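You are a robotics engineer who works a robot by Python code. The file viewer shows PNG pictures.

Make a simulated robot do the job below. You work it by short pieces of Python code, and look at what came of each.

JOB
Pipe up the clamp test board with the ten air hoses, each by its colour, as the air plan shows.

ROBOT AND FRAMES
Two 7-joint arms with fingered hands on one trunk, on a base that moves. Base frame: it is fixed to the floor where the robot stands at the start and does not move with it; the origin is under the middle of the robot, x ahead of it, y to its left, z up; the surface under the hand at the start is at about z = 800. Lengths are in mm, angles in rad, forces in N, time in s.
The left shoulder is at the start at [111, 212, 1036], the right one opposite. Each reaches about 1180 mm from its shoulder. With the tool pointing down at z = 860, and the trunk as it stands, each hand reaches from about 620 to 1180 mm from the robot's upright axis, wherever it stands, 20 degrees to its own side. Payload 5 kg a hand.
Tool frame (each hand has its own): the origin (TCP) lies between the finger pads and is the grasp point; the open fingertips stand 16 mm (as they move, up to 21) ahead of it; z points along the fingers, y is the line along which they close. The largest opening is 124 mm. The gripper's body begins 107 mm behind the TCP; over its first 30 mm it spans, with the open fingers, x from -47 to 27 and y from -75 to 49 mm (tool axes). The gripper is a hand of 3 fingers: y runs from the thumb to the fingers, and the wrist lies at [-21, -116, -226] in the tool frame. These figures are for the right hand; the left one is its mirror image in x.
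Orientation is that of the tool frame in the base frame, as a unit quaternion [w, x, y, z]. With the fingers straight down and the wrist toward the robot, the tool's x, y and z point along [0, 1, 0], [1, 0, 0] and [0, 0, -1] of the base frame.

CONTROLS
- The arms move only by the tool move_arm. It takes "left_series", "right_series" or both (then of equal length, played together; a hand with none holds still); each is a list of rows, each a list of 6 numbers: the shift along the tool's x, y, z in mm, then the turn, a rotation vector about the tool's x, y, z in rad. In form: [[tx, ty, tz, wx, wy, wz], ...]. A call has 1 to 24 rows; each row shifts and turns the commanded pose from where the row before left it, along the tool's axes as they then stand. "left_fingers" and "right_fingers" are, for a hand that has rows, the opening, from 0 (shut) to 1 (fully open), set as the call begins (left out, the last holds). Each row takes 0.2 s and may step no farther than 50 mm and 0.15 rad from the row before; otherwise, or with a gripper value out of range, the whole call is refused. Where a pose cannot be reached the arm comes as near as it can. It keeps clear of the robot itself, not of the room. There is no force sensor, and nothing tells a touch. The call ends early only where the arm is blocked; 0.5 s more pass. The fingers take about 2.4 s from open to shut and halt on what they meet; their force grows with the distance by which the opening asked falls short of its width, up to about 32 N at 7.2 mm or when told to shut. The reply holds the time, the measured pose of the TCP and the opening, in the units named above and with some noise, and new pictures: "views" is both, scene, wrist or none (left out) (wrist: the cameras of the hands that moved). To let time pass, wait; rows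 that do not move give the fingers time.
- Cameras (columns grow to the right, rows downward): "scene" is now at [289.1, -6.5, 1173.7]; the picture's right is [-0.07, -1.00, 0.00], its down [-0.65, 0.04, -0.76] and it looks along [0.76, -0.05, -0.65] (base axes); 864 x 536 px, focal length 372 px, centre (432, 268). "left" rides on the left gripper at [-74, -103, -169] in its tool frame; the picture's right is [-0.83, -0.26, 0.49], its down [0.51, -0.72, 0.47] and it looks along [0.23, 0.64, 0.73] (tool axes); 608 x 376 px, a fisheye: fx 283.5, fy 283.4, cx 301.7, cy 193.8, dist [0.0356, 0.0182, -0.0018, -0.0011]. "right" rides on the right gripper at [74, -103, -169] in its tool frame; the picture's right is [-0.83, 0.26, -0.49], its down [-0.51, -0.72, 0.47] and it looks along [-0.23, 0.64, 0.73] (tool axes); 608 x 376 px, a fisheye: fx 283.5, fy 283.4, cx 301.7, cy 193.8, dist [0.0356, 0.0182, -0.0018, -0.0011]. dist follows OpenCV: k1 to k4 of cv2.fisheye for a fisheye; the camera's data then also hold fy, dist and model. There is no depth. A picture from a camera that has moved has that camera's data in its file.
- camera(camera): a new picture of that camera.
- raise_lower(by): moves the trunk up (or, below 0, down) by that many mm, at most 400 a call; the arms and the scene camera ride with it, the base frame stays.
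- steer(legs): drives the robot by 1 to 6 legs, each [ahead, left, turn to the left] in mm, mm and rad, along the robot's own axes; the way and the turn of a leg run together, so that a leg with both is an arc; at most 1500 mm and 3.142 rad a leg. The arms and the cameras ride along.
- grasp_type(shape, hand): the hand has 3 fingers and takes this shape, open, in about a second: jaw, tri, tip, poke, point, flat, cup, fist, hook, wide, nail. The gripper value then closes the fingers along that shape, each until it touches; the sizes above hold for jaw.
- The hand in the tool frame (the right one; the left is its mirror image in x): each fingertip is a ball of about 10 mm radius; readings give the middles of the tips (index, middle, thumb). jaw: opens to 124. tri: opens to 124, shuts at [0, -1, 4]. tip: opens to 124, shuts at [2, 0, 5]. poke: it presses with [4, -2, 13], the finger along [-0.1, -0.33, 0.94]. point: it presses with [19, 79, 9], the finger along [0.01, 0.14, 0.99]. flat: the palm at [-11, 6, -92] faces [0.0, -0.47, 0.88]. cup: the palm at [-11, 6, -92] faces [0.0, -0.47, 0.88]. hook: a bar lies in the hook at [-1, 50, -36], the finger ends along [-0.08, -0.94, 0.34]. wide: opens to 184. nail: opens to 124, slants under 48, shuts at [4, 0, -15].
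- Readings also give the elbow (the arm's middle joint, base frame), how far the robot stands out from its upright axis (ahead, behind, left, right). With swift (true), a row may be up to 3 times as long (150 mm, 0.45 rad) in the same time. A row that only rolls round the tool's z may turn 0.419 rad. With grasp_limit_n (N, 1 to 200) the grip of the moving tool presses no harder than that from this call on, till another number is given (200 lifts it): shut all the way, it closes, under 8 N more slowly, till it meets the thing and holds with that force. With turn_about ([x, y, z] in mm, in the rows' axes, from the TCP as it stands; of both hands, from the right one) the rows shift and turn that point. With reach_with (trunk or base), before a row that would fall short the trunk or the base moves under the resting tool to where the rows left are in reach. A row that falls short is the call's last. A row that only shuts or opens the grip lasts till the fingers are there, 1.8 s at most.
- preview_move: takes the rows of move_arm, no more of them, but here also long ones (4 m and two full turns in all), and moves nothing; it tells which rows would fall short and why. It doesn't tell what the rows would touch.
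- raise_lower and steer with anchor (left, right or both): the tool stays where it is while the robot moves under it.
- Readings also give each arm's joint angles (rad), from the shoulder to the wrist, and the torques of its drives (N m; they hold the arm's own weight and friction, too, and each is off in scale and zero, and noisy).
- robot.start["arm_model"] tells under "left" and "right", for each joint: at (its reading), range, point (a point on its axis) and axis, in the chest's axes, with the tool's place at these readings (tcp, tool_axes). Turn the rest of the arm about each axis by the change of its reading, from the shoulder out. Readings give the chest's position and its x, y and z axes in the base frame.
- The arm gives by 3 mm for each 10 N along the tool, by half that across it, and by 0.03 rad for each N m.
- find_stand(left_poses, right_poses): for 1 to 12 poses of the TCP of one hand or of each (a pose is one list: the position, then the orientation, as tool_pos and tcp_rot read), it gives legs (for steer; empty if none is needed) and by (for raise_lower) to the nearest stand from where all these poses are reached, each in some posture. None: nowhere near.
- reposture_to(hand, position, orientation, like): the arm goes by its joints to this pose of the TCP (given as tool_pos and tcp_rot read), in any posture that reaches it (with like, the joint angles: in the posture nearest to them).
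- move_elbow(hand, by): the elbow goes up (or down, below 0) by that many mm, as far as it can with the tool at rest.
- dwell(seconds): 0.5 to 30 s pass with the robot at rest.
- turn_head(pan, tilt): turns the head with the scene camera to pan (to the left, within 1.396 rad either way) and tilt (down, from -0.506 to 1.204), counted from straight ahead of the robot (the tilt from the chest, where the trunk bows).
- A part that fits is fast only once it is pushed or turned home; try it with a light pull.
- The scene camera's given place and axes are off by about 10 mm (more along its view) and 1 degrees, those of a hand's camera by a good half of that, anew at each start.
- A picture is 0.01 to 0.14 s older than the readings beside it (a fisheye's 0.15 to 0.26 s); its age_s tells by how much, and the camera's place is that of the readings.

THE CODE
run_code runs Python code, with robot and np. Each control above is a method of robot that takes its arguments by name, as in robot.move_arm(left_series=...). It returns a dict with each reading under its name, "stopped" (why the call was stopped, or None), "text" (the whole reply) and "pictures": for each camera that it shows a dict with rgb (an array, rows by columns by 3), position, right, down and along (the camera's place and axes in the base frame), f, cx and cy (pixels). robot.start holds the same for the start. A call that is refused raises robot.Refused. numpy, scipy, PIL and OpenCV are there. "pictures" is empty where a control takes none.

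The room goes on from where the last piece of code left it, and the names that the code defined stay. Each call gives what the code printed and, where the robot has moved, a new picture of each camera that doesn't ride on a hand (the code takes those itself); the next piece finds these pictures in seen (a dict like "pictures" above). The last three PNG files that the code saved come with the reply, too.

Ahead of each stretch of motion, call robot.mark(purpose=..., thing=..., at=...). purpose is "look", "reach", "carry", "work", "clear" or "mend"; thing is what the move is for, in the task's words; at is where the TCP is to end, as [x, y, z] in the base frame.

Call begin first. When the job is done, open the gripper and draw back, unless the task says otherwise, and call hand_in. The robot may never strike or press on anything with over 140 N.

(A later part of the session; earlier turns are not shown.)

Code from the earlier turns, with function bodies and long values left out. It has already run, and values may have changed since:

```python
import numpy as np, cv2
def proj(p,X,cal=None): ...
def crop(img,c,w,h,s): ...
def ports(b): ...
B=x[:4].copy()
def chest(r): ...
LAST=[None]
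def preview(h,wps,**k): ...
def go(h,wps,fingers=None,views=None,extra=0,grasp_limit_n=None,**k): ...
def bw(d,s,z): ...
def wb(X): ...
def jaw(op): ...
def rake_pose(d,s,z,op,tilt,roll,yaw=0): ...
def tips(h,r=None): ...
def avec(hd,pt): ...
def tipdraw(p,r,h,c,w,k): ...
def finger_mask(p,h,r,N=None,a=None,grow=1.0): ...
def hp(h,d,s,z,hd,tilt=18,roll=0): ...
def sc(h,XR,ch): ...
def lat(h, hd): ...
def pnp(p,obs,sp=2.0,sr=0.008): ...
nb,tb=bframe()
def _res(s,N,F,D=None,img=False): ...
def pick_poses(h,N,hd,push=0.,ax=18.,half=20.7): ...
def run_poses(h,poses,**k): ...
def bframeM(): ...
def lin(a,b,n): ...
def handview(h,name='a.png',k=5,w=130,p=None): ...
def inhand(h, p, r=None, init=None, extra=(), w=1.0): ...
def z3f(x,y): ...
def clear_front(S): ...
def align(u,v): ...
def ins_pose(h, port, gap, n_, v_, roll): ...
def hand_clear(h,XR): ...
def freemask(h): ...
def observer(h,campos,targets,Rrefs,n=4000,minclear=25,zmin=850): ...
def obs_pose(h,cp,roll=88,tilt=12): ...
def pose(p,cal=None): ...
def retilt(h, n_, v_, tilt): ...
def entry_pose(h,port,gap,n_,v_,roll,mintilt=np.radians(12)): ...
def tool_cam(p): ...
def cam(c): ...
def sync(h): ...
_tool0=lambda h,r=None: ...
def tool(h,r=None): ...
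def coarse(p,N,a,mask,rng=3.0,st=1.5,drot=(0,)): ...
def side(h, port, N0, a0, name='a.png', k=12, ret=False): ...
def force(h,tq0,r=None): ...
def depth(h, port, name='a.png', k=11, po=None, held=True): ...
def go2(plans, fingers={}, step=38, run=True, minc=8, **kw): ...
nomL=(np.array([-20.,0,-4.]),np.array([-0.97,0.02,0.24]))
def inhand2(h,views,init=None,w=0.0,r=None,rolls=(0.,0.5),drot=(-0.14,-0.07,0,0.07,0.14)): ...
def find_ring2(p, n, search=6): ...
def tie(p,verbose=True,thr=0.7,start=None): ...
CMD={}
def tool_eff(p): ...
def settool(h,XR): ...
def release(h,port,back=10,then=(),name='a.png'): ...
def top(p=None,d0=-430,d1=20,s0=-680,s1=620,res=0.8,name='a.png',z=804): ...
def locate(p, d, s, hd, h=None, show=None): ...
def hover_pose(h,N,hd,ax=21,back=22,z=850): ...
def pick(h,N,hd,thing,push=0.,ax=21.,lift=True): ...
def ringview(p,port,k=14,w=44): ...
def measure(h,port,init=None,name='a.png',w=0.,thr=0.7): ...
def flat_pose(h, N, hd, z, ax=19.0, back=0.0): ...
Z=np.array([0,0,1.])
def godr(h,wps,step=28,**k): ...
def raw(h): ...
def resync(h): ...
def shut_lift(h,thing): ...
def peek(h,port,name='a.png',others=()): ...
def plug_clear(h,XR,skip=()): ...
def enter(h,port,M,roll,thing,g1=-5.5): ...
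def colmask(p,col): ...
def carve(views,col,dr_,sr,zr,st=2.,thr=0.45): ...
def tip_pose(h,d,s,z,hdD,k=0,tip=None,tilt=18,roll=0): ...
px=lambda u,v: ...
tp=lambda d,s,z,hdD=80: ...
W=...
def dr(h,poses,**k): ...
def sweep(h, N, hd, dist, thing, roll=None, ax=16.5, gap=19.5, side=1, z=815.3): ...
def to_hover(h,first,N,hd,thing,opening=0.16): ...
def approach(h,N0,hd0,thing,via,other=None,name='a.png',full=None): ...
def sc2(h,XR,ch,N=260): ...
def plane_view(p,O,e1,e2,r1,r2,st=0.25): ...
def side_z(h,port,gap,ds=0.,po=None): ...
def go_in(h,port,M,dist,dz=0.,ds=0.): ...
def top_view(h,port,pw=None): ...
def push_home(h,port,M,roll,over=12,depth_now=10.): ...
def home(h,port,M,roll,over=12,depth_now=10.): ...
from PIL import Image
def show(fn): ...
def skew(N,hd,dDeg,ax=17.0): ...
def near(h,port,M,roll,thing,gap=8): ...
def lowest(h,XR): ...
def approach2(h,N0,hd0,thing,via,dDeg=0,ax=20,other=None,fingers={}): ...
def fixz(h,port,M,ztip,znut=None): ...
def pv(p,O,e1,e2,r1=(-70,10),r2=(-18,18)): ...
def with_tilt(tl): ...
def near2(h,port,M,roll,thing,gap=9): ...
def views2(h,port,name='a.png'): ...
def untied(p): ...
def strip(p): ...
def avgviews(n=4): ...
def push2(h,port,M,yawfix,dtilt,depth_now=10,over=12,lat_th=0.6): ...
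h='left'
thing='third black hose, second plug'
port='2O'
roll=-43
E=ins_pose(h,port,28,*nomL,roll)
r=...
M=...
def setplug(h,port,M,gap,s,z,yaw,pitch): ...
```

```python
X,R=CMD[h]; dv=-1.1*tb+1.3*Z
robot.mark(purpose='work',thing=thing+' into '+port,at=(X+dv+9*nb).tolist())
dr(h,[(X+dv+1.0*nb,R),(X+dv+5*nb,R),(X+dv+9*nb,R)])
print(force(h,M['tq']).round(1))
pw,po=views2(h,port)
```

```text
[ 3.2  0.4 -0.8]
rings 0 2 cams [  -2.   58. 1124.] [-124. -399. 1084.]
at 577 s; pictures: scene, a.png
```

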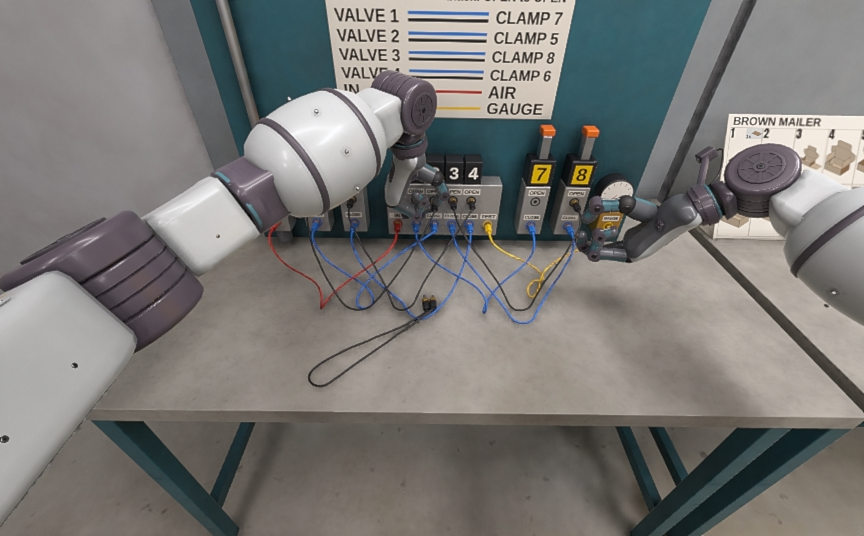

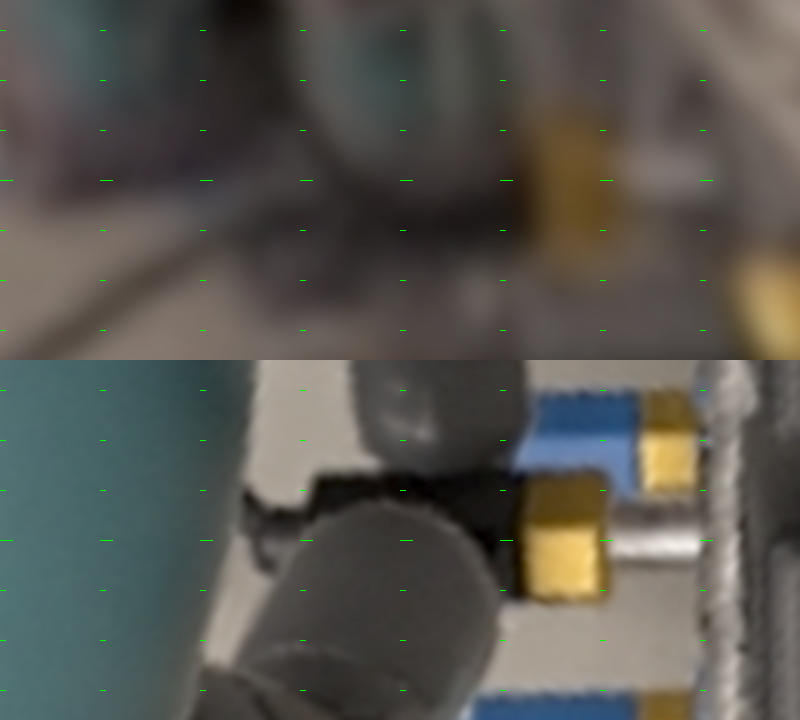

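```python
F,d=home(h,port,M,roll,over=12,depth_now=9.5)
pw,po=views2(h,port,'b.png')
```

```text
offset [-1.  -1.1  1.3]
half way: F [12.6 -0.5  1.2]
pushed: F [25.5 -3.4  1.9] tips [-6.1, 11.2, -13.2] [-0.5, -13.3, -17.4]
  depth: nut -0.0 mm before the face, pitch -3, cost 1.18
rings 0 2 cams [  12.   58. 1126.] [-127. -398. 1086.]
at 579 s; pictures: scene, a.png, b.png
```

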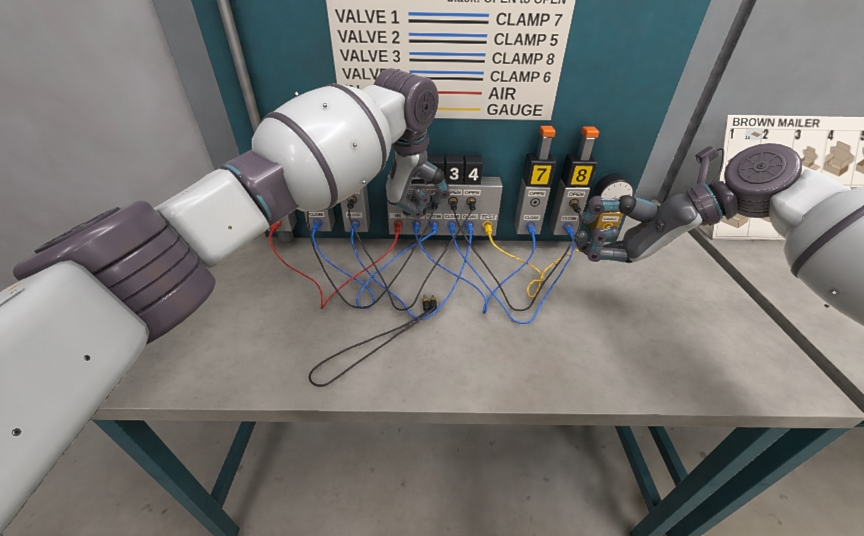

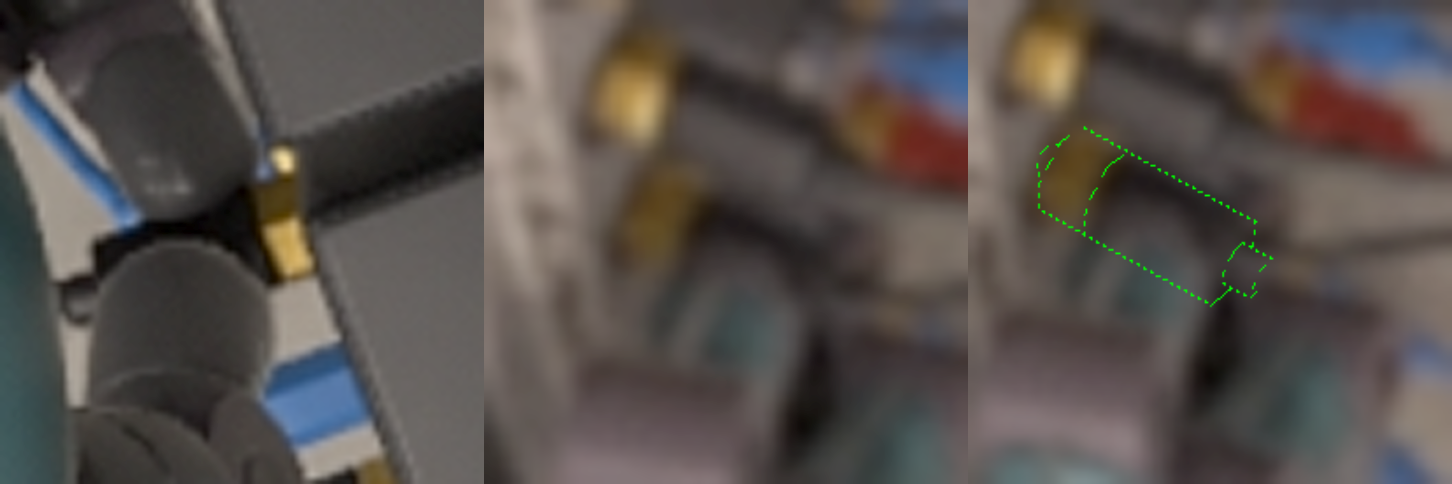

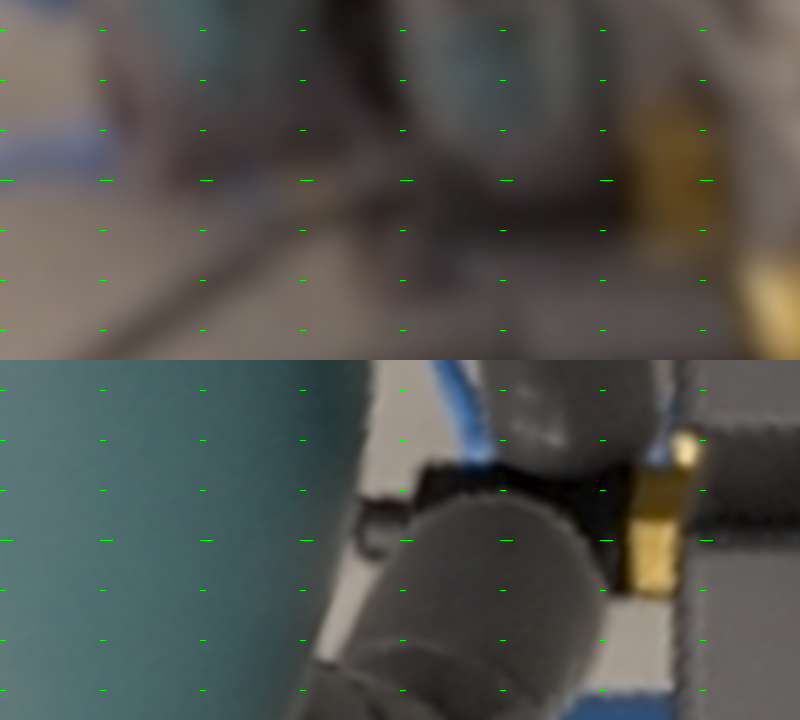

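```python
release(h,port,back=11)
CMD[h]=LAST[0][h+'_raw']; settool(h,CMD[h])
ps=cam('scene'); tie(ps); pw=cam('left'); tie(pw); pr=cam('right'); tie(pr)
top(ps,-430,-120,-100,300,0.35,'b.png')
top(pw,-330,-120,-100,200,0.25,'c.png')
```

```text
unloaded F [-4.5 -1.1  1.2] opened 21.9
  depth: nut 2.0 mm before the face, pitch 0, cost 1.38
  depth: nut 1.0 mm before the face, pitch -3, cost 1.79
scene no rings
left no rings
right no rings
at 583 s; pictures: scene, a.png, b.png, c.png
```

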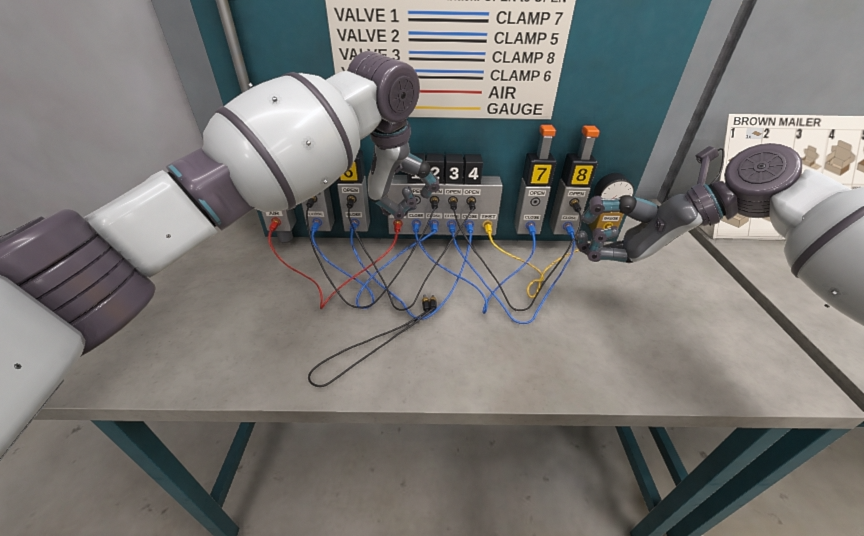

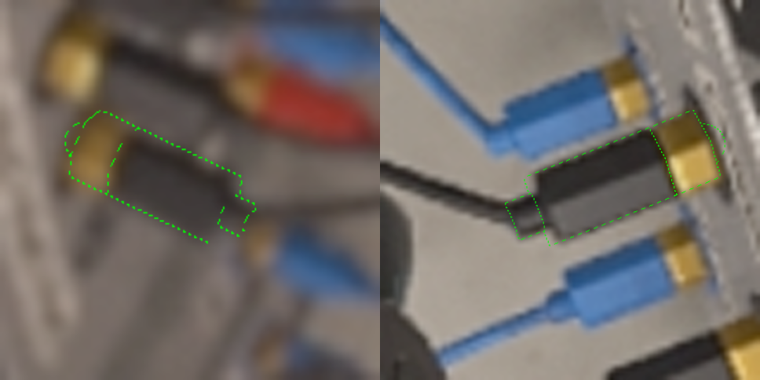

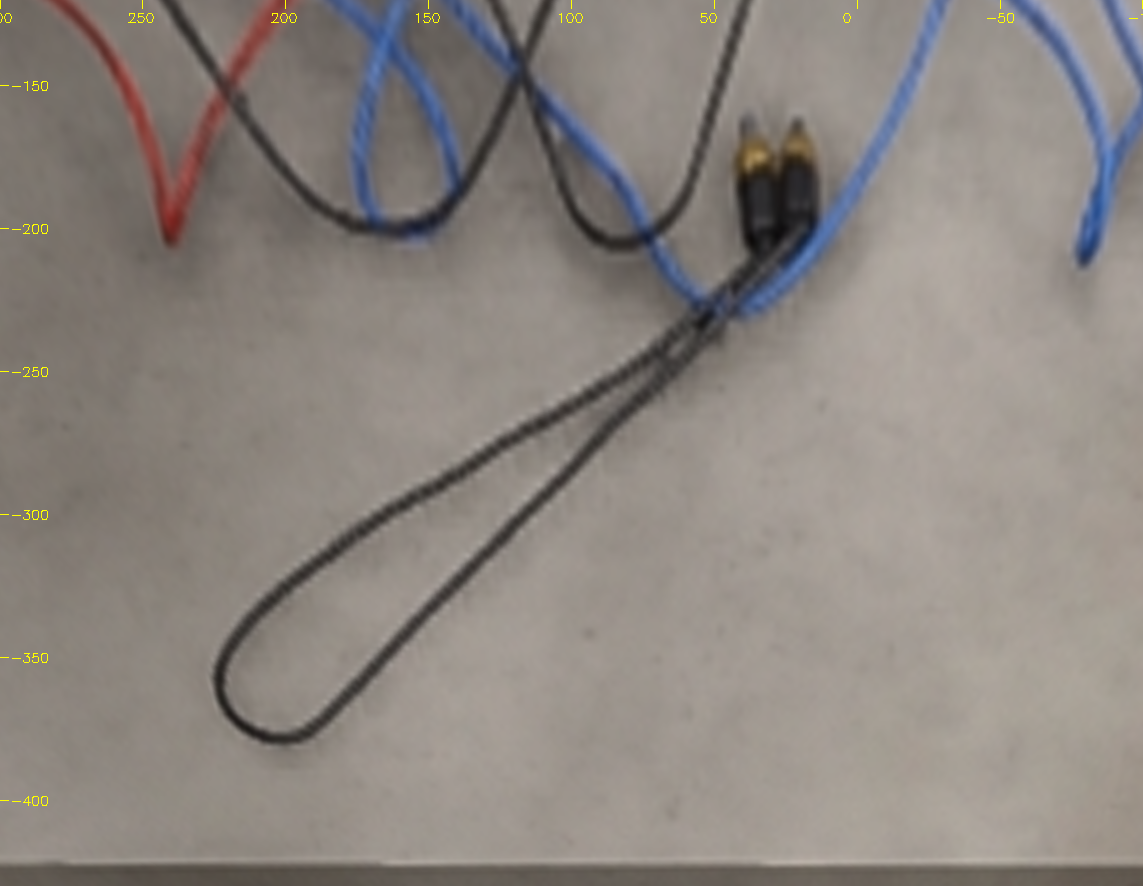

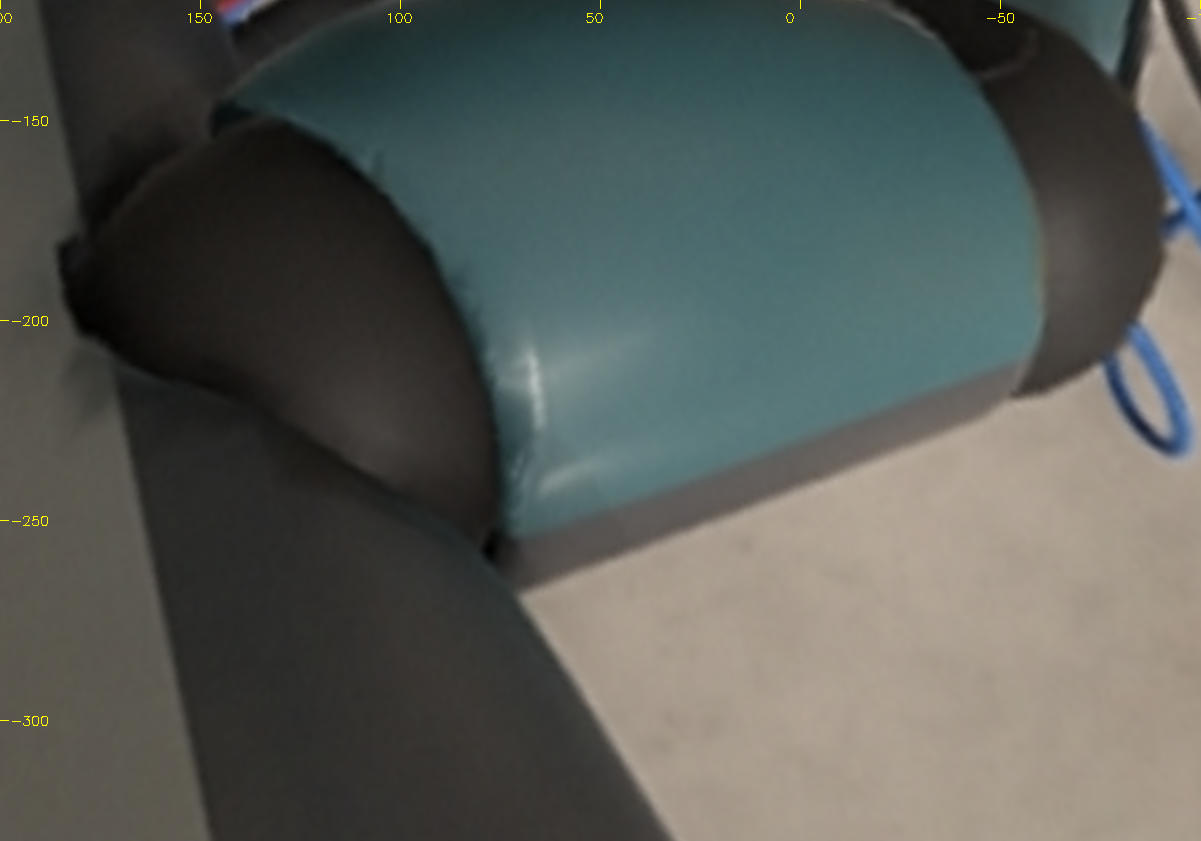

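```python
show(jaw); show(rake_pose)
for op in (0.3,0.45,0.55,0.7,0.85,1.0):
    try: print(op,np.round(jaw(op),1).tolist())
    except Exception as e: print(e)
ch=chest(LAST[0])
for pos in ((-330,168),(-335,250),(-330,450)):
    print(pos,[(hdD,sc2('left',hp('left',*pos,826,hdD,18,0),ch)) for hdD in (-140,-130,-115,-100,-80)])
Image.fromarray(cv2.resize(pr['rgb'],None,fx=2,fy=2,interpolation=cv2.INTER_CUBIC)).save('a.png')
Image.fromarray(cv2.resize(ps['rgb'][280:340,395:465],None,fx=14,fy=14,interpolation=cv2.INTER_CUBIC)).save('b.png')
```

```text
jaw : 10 op 2 / + =y, op 24 - 100 / =k np array -1 y 3 10 -1 -38 30 k * - -18 9 k * - 14 -2 -47 15 k * - -38 6 k * - 12 -2 -53 5 k * - -59 15 (-3, -45, -82, 19) (-3, -38, -108, 20) -8.5 y 5 10 -10 32 40 k * + -17 4 k * - 13 -11 45 18 k * + -45 4 k * - 13 -12 40 9 k * + -72 13 (-12, 35, -100, 17) 16.5 y 5 10 16 32 40 k * + -17 4 k * - 13 16 45 18 k * + -45 4 k * - 13 15 40 9 k * + -72 13 (14, 35, -100, 17) HS_TIP 15 None [] tolist () + () RET 

rake_pose : Rh yaw, tilt roll () =R bw d, s z () R np array 4 10 op 2 / + 5 () @ - R RET 

0.3 [[-1.0, -10.2, 3.0, 10.0], [-1.0, -30.9, -15.9, 14.0], [-2.0, -43.4, -36.6, 12.0], [-2.0, -51.8, -59.0, 15.0], [-3.0, -45.0, -82.0, 19.0], [-3.0, -38.0, -108.0, 20.0], [-8.5, 10.2, 5.0, 10.0], [-10.0, 22.5, -16.1, 13.0], [-11.0, 40.7, -44.1, 13.0], [-12.0, 37.9, -72.0, 13.0], [-12.0, 35.0, -100.0, 17.0], [16.5, 10.2, 5.0, 10.0], [16.0, 22.5, -16.1, 13.0], [16.0, 40.7, -44.1, 13.0], [15.0, 37.9, -72.0, 13.0], [14.0, 35.0, -100.0, 17.0], [14.0, 35.0, -100.0, 17.0], [-10.0, 10.0, -115.0, 20.0], [14.0, 10.0, -115.0, 20.0], [-6.0, -30.0, -130.0, 25.0], [12.0, -30.0, -130.0, 25.0], [15.0, -68.0, -158.0, 36.0], [19.0, -85.0, -183.0, 42.0], [-76.0, -110.0, -182.0, 22.0], [-50.0, -98.0, -178.0, 10.0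], [40.0, -45.0, -115.0, 7.0]]
0.45 [[-1.0, -10.2, 3.0, 10.0], [-1.0, -30.9, -15.9, 14.0], [-2.0, -43.5, -36.6, 12.0], [-2.0, -51.8, -59.0, 15.0], [-3.0, -45.0, -82.0, 19.0], [-3.0, -38.0, -108.0, 20.0], [-8.5, 10.2, 5.0, 10.0], [-10.0, 22.6, -16.1, 13.0], [-11.0, 40.8, -44.1, 13.0], [-12.0, 37.9, -72.0, 13.0], [-12.0, 35.0, -100.0, 17.0], [16.5, 10.2, 5.0, 10.0], [16.0, 22.6, -16.1, 13.0], [16.0, 40.8, -44.1, 13.0], [15.0, 37.9, -72.0, 13.0], [14.0, 35.0, -100.0, 17.0], [14.0, 35.0, -100.0, 17.0], [-10.0, 10.0, -115.0, 20.0], [14.0, 10.0, -115.0, 20.0], [-6.0, -30.0, -130.0, 25.0], [12.0, -30.0, -130.0, 25.0], [15.0, -68.0, -158.0, 36.0], [19.0, -85.0, -183.0, 42.0], [-76.0, -110.0, -182.0, 22.0], [-50.0, -98.0, -178.0, 10.0], [40.0, -45.0, -115.0, 7.0]]
0.55 [[-1.0, -10.3, 3.0, 10.0], [-1.0, -31.0, -15.9, 14.0], [-2.0, -43.5, -36.6, 12.0], [-2.0, -51.8, -59.0, 15.0], [-3.0, -45.0, -82.0, 19.0], [-3.0, -38.0, -108.0, 20.0], [-8.5, 10.3, 5.0, 10.0], [-10.0, 22.6, -16.1, 13.0], [-11.0, 40.8, -44.1, 13.0], [-12.0, 37.9, -72.0, 13.0], [-12.0, 35.0, -100.0, 17.0], [16.5, 10.3, 5.0, 10.0], [16.0, 22.6, -16.1, 13.0], [16.0, 40.8, -44.1, 13.0], [15.0, 37.9, -72.0, 13.0], [14.0, 35.0, -100.0, 17.0], [14.0, 35.0, -100.0, 17.0], [-10.0, 10.0, -115.0, 20.0], [14.0, 10.0, -115.0, 20.0], [-6.0, -30.0, -130.0, 25.0], [12.0, -30.0, -130.0, 25.0], [15.0, -68.0, -158.0, 36.0], [19.0, -85.0, -183.0, 42.0], [-76.0, -110.0, -182.0, 22.0], [-50.0, -98.0, -178.0, 10.0], [40.0, -45.0, -115.0, 7.0]]
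0.7 [[-1.0, -10.4, 3.0, 10.0], [-1.0, -31.0, -15.9, 14.0], [-2.0, -43.5, -36.6, 12.0], [-2.0, -51.8, -59.0, 15.0], [-3.0, -45.0, -82.0, 19.0], [-3.0, -38.0, -108.0, 20.0], [-8.5, 10.4, 5.0, 10.0], [-10.0, 22.7, -16.1, 13.0], [-11.0, 40.8, -44.1, 13.0], [-12.0, 37.9, -72.0, 13.0], [-12.0, 35.0, -100.0, 17.0], [16.5, 10.4, 5.0, 10.0], [16.0, 22.7, -16.1, 13.0], [16.0, 40.8, -44.1, 13.0], [15.0, 37.9, -72.0, 13.0], [14.0, 35.0, -100.0, 17.0], [14.0, 35.0, -100.0, 17.0], [-10.0, 10.0, -115.0, 20.0], [14.0, 10.0, -115.0, 20.0], [-6.0, -30.0, -130.0, 25.0], [12.0, -30.0, -130.0, 25.0], [15.0, -68.0, -158.0, 36.0], [19.0, -85.0, -183.0, 42.0], [-76.0, -110.0, -182.0, 22.0], [-50.0, -98.0, -178.0, 10.0], [40.0, -45.0, -115.0, 7.0]]
0.85 [[-1.0, -10.4, 3.0, 10.0], [-1.0, -31.1, -15.9, 14.0], [-2.0, -43.5, -36.6, 12.0], [-2.0, -51.8, -59.0, 15.0], [-3.0, -45.0, -82.0, 19.0], [-3.0, -38.0, -108.0, 20.0], [-8.5, 10.4, 5.0, 10.0], [-10.0, 22.7, -16.1, 13.0], [-11.0, 40.8, -44.1, 13.0], [-12.0, 37.9, -72.0, 13.0], [-12.0, 35.0, -100.0, 17.0], [16.5, 10.4, 5.0, 10.0], [16.0, 22.7, -16.1, 13.0], [16.0, 40.8, -44.1, 13.0], [15.0, 37.9, -72.0, 13.0], [14.0, 35.0, -100.0, 17.0], [14.0, 35.0, -100.0, 17.0], [-10.0, 10.0, -115.0, 20.0], [14.0, 10.0, -115.0, 20.0], [-6.0, -30.0, -130.0, 25.0], [12.0, -30.0, -130.0, 25.0], [15.0, -68.0, -158.0, 36.0], [19.0, -85.0, -183.0, 42.0], [-76.0, -110.0, -182.0, 22.0], [-50.0, -98.0, -178.0, 10.0], [40.0, -45.0, -115.0, 7.0]]
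1.0 [[-1.0, -10.5, 3.0, 10.0], [-1.0, -31.1, -15.9, 14.0], [-2.0, -43.6, -36.6, 12.0], [-2.0, -51.8, -59.0, 15.0], [-3.0, -45.0, -82.0, 19.0], [-3.0, -38.0, -108.0, 20.0], [-8.5, 10.5, 5.0, 10.0], [-10.0, 22.8, -16.1, 13.0], [-11.0, 40.9, -44.1, 13.0], [-12.0, 37.9, -72.0, 13.0], [-12.0, 35.0, -100.0, 17.0], [16.5, 10.5, 5.0, 10.0], [16.0, 22.8, -16.1, 13.0], [16.0, 40.9, -44.1, 13.0], [15.0, 37.9, -72.0, 13.0], [14.0, 35.0, -100.0, 17.0], [14.0, 35.0, -100.0, 17.0], [-10.0, 10.0, -115.0, 20.0], [14.0, 10.0, -115.0, 20.0], [-6.0, -30.0, -130.0, 25.0], [12.0, -30.0, -130.0, 25.0], [15.0, -68.0, -158.0, 36.0], [19.0, -85.0, -183.0, 42.0], [-76.0, -110.0, -182.0, 22.0], [-50.0, -98.0, -178.0, 10.0], [40.0, -45.0, -115.0, 7.0]]
(-330, 168) [(-140, 0.57), (-130, 0.5), (-115, 0.41), (-100, 0.34), (-80, 0.28)]
(-335, 250) [(-140, 0.6), (-130, 0.53), (-115, 0.44), (-100, 0.35), (-80, 0.27)]
(-330, 450) [(-140, 0.86), (-130, 0.78), (-115, 0.67), (-100, 0.57), (-80, 0.45)]
at 583 s; pictures: a.png, b.png
```

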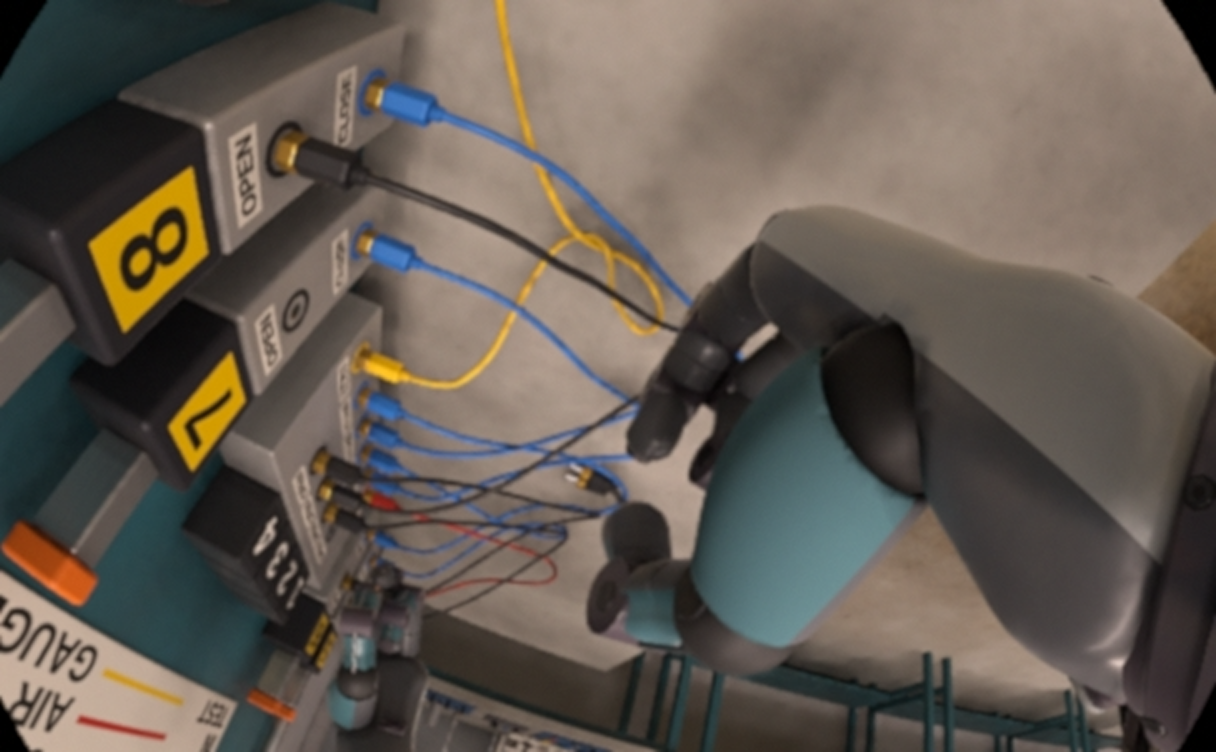

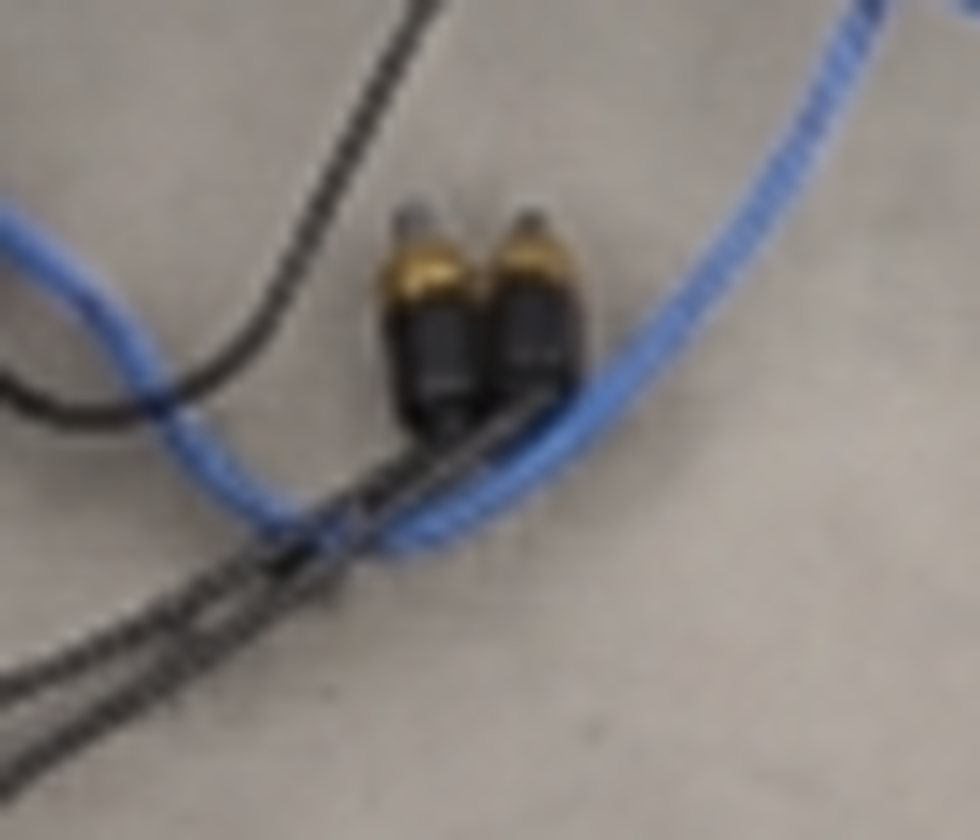

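```python
h='left'; thing='last black hose'
def pair_pose(h,d,s,z,hdD,mid=(-4.0,0.0,6.0),roll=0):
    R=hp(h,0,0,800,hdD,18,roll)[1]
    return (bw(d,s,z)-R@np.array(mid),R)
Hv=pair_pose(h,-326,166,848,-138)
robot.mark(purpose='reach',thing=thing,at=pair_pose(h,-326,166,811,-138)[0].tolist())
r=go2({h:[hp(h,-190,85,975,-35,18,-28),hp(h,-295,150,915,-105,18,-6),Hv]},fingers={h:0.64})
print(r[h+'_fingertips'],[wb(t).round(1) for t in tips(h,r)])
pw=cam(h); ps=cam('scene')
top(pw,-430,-180,0,300,0.3,'a.png',z=802.5); top(ps,-430,-180,0,300,0.3,'b.png',z=802.5)
```

```text
left rows 21 clear board/parts/bench [74. 64. 57.]
between arms 257
left err [1.1 0.6 1.4] q [ 1.68  1.04 -1.28  1.96  1.51 -0.86  0.21] open 79.1
[[0.1, 48.8, 4.0], [13.6, -4.2, -57.1], [-0.2, -50.7, 4.5]] [array([-284.9,  138.4,  850.9]), array([-305.2,  197.6,  903.8]), array([-360.8,  202.8,  848.8])]
at 588 s; pictures: scene, a.png, b.png
```

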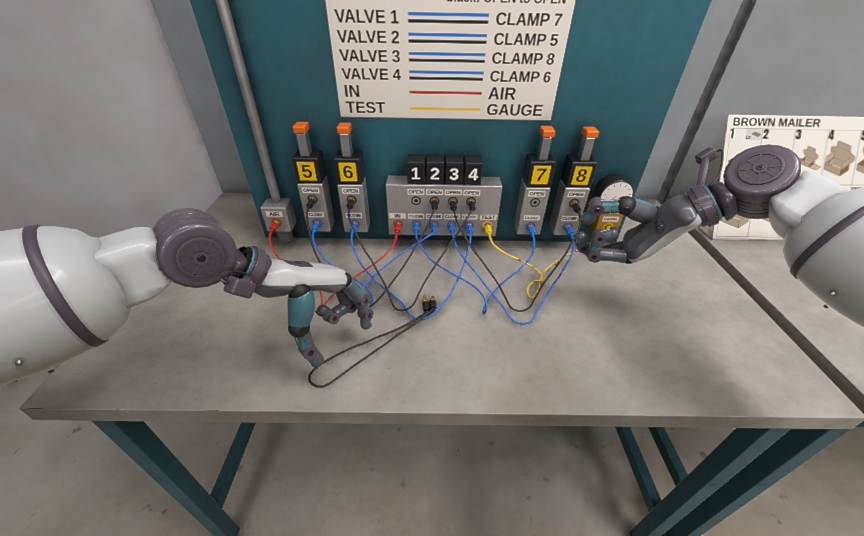

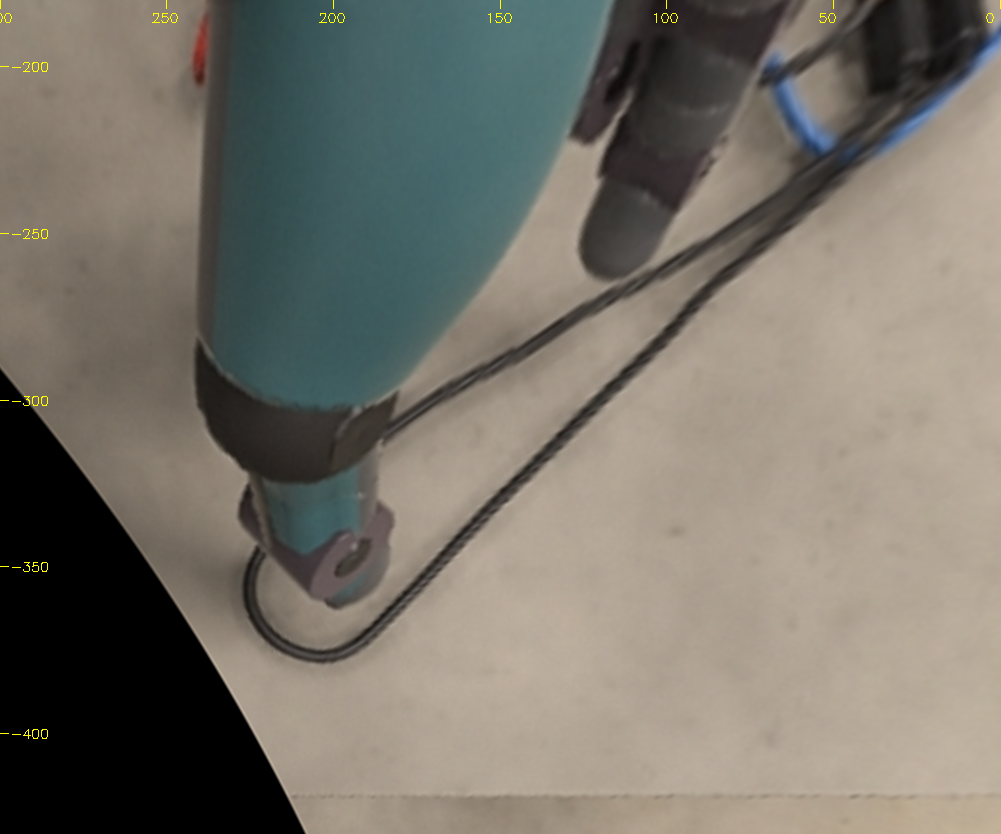

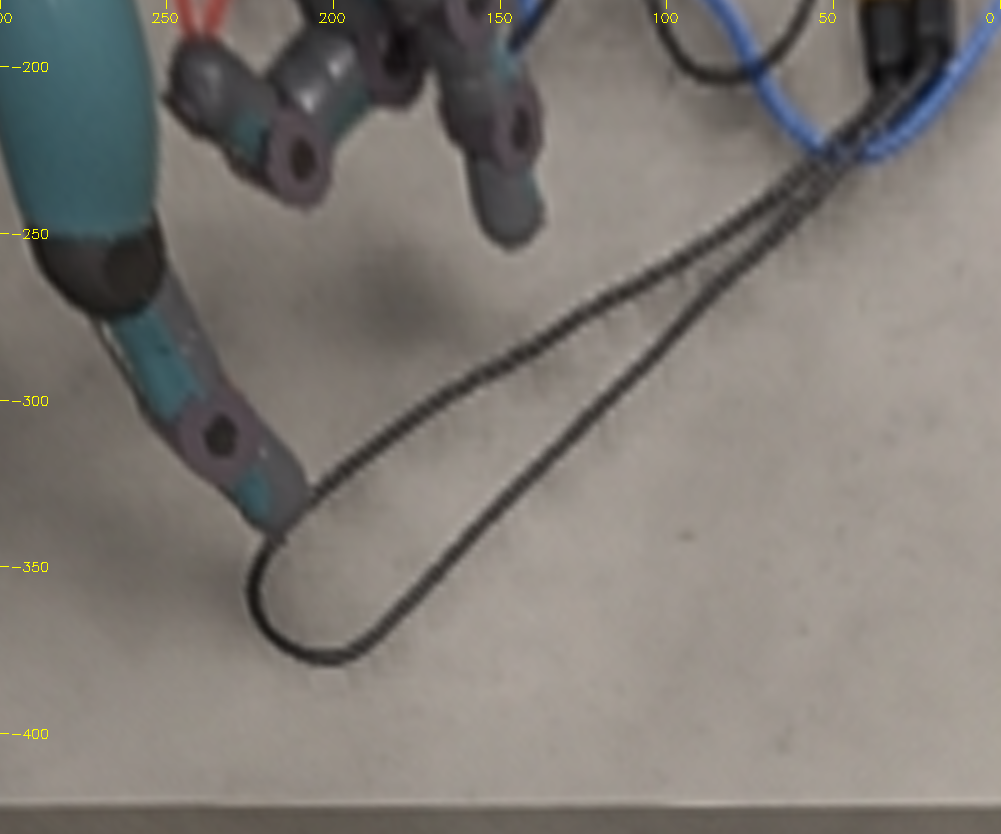

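```python
TI,TT=np.array(r[h+'_fingertips'][0]),np.array(r[h+'_fingertips'][2])
def two(d,s,z,al):
    R=hp(h,0,0,800,al-97.7,18,0)[1]
    u=np.cos(np.radians(al))*nb+np.sin(np.radians(al))*tb
    R=align(R@(TI-TT)/np.linalg.norm(TI-TT),u)@R
    return (bw(d,s,z)-R@TT,R)
CMD[h]=LAST[0][h+'_raw']; settool(h,CMD[h])
W=[two(-360,206,828,-49.5),two(-360,206,811.3,-49.5),two(-375,245,811.3,-40),two(-388,300,811.3,-18),two(-394,360,811.3,2),two(-395,415,811.3,10)]
for w in W: print(wb(w[0]+w[1]@TT).round(),wb(w[0]+w[1]@TI).round(),sc2(h,w,chest(LAST[0])))
print(preview(h,W))
robot.mark(purpose='reach',thing=thing,at=W[1][0].tolist())
r=go(h,W[:2],step=14)
print([wb(t).round(1) for t in tips(h,r)],r[h+'_fingertips'])
pw=cam(h); ps=cam('scene')
top(pw,-430,-180,0,300,0.4,'a.png',z=802.5); top(ps,-430,-180,0,300,0.4,'b.png',z=802.5)
```

```text
Traceback (most recent call last):
  File "code305", line 7, in <module>
    CMD[h]=LAST[0][h+'_raw']; settool(h,CMD[h])
           ~~~~~~~^^^^^^^^^^
KeyError: 'left_raw'
at 588 s; pictures: none, as the robot has not moved
```

```python
CMD[h]=LAST[0].get(h+'_raw',tool(h)); settool(h,CMD[h])
W=[two(-360,206,828,-49.5),two(-360,206,811.3,-49.5),two(-375,245,811.3,-40),two(-388,300,811.3,-18),two(-394,360,811.3,2),two(-395,415,811.3,10)]
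for w in W: print(wb(w[0]+w[1]@TT).round(),wb(w[0]+w[1]@TI).round(),sc2(h,w,chest(LAST[0])))
t=preview(h,W); print(t)
robot.mark(purpose='reach',thing=thing,at=W[1][0].tolist())
r=go(h,W[:2],step=14)
print([wb(t).round(1) for t in tips(h,r)],r[h+'_fingertips'])
pw=cam(h); ps=cam('scene')
top(pw,-430,-180,0,300,0.4,'a.png',z=802.5); top(ps,-430,-180,0,300,0.4,'b.png',z=802.5)
```

```text
[-360.  206.  828.] [-295.  130.  828.] 0.63
[-360.  206.  811.] [-295.  130.  811.] 0.64
[-375.  245.  811.] [-299.  181.  811.] 0.57
[-388.  300.  811.] [-293.  269.  811.] 0.46
[-394.  360.  811.] [-295.  363.  811.] 0.41
[-395.  415.  811.] [-297.  432.  811.] 0.43
every row is in reach
left fingertips at the last pose, as now bent (base frame): [[524.0, 301.0, 810.0], [462.0, 313.0, 865.0], [429.0, 268.0, 811.0]]
left at [535.27  35.35 816.28] err [-1.6 -1.4  1. ] rot err 0.009 open 79.0 q [ 1.65  1.   -1.3   1.88  1.64 -0.88 -0.04] elbow [145.6, 440.2, 1054.2]
[array([-297.2,  129.2,  812.5]), array([-306.8,  190.5,  866.1]), array([-361.8,  204.9,  812.1])] [[0.1, 48.8, 4.0], [13.6, -4.2, -57.1], [-0.2, -50.7, 4.5]]
at 589 s; pictures: scene, a.png, b.png
```

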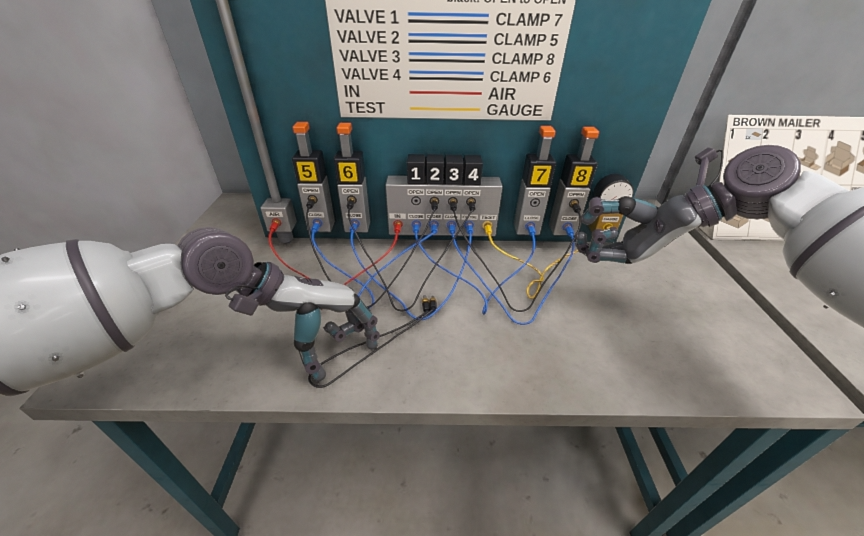

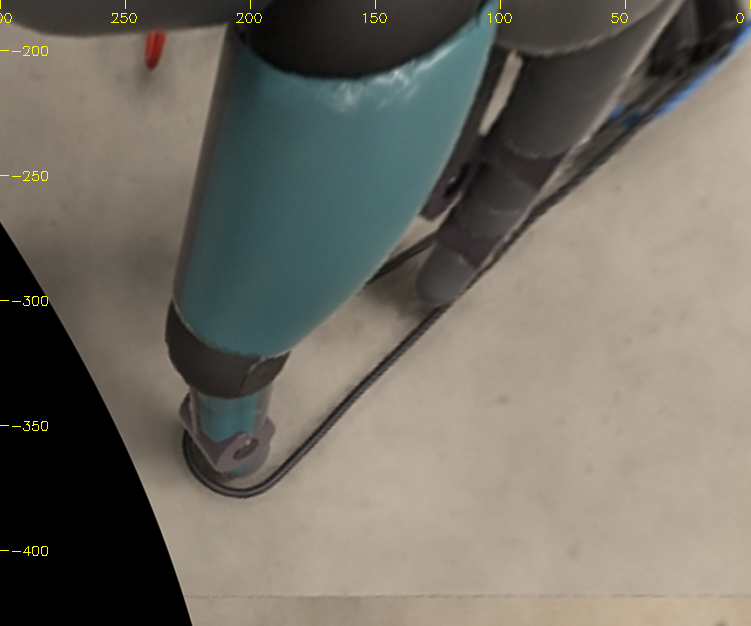

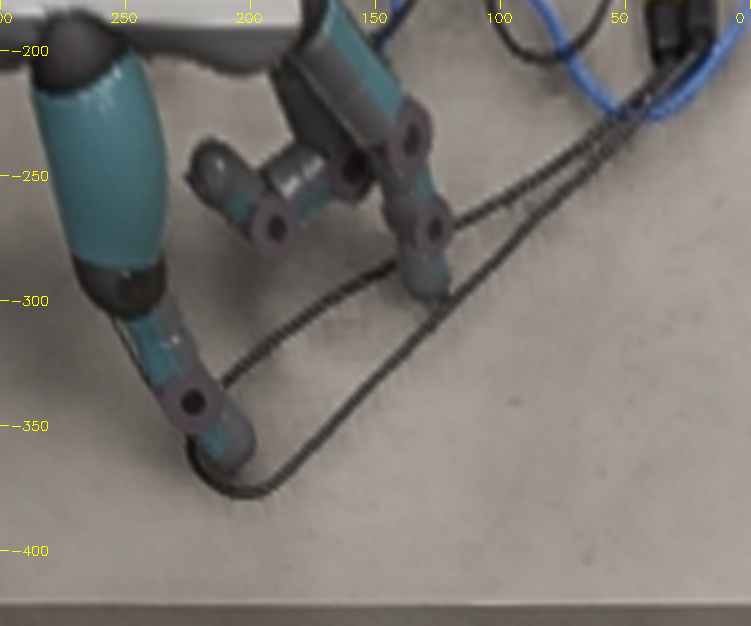

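```python
zz=810.6
W=[two(-375,245,zz,-40),two(-388,300,zz,-18),two(-394,360,zz,2),two(-395,415,zz,10)]
robot.mark(purpose='work',thing='last black hose, drawn out of the blue loop',at=W[-1][0].tolist())
r=go(h,W[:2],step=18)
print([wb(t).round(1) for t in tips(h,r)],r[h+'_fingertips'])
ps=cam('scene'); top(ps,-430,-120,-60,460,0.45,'b.png',z=803)
```

```text
left at [505.92 149.61 816.8 ] err [ 1.  -0.8  2.2] rot err 0.004 open 80.3 q [ 1.6   1.27 -1.31  2.05  1.25 -0.73  0.6 ] elbow [28.5, 479.0, 1094.6]
[array([-291.6,  267.4,  812.2]), array([-332.8,  315. ,  867. ]), array([-386. ,  297.6,  813.9])] [[-0.4, 49.9, 4.8], [13.6, -4.2, -57.1], [-1.5, -49.2, 3.7]]
at 591 s; pictures: scene, b.png
```

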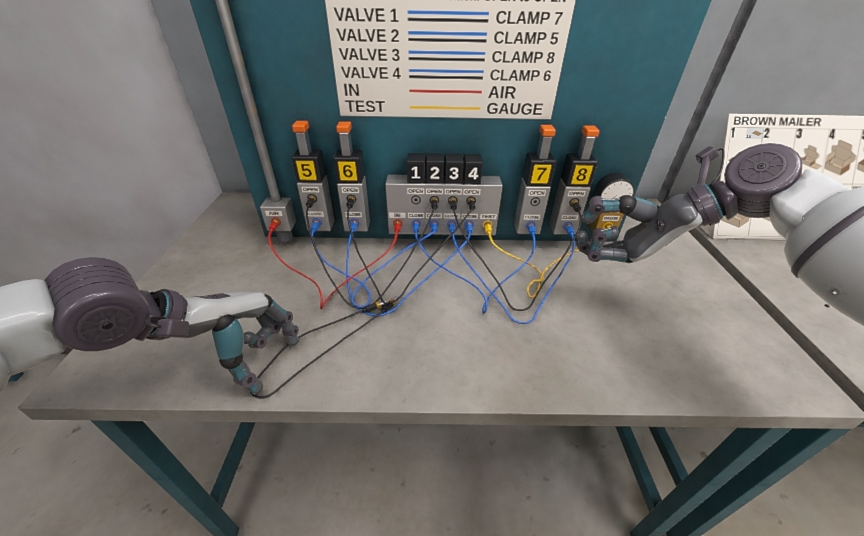

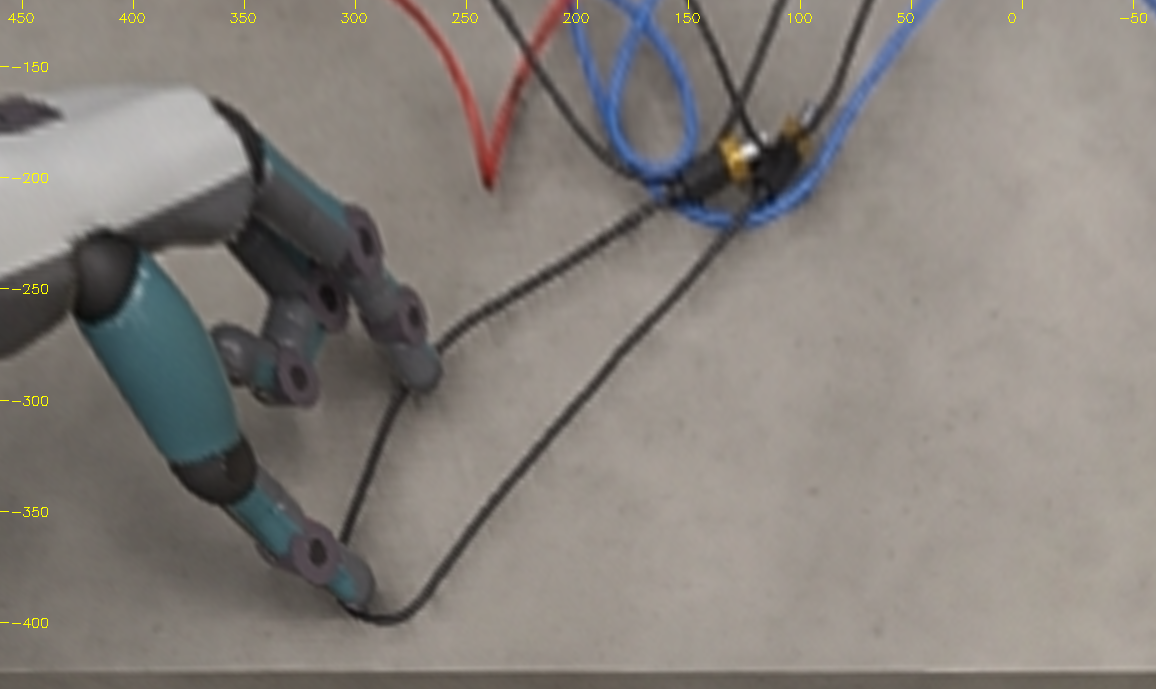

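```python
pw=cam('left'); pr=cam('right')
def zoom(p,X,w,k):
    u,v=np.ravel(proj(p,X))[:2]; return crop(p['rgb'],(u,v),w,w,k)
def zoom(p,X,w,size=600):
    u,v=np.ravel(proj(p,X))[:2]
    return cv2.resize(cv2.getRectSubPix(p['rgb'],(w,w),(float(u),float(v))),(size,size),interpolation=cv2.INTER_CUBIC)
Xc=bw(-200,130,810)
Image.fromarray(np.hstack([zoom(ps,Xc,70),zoom(pw,Xc,90),zoom(pr,Xc,70)])).save('a.png')
Image.fromarray(cv2.resize(pw['rgb'],None,fx=2,fy=2,interpolation=cv2.INTER_CUBIC)).save('b.png')
```

```text
at 591 s; pictures: a.png, b.png
```

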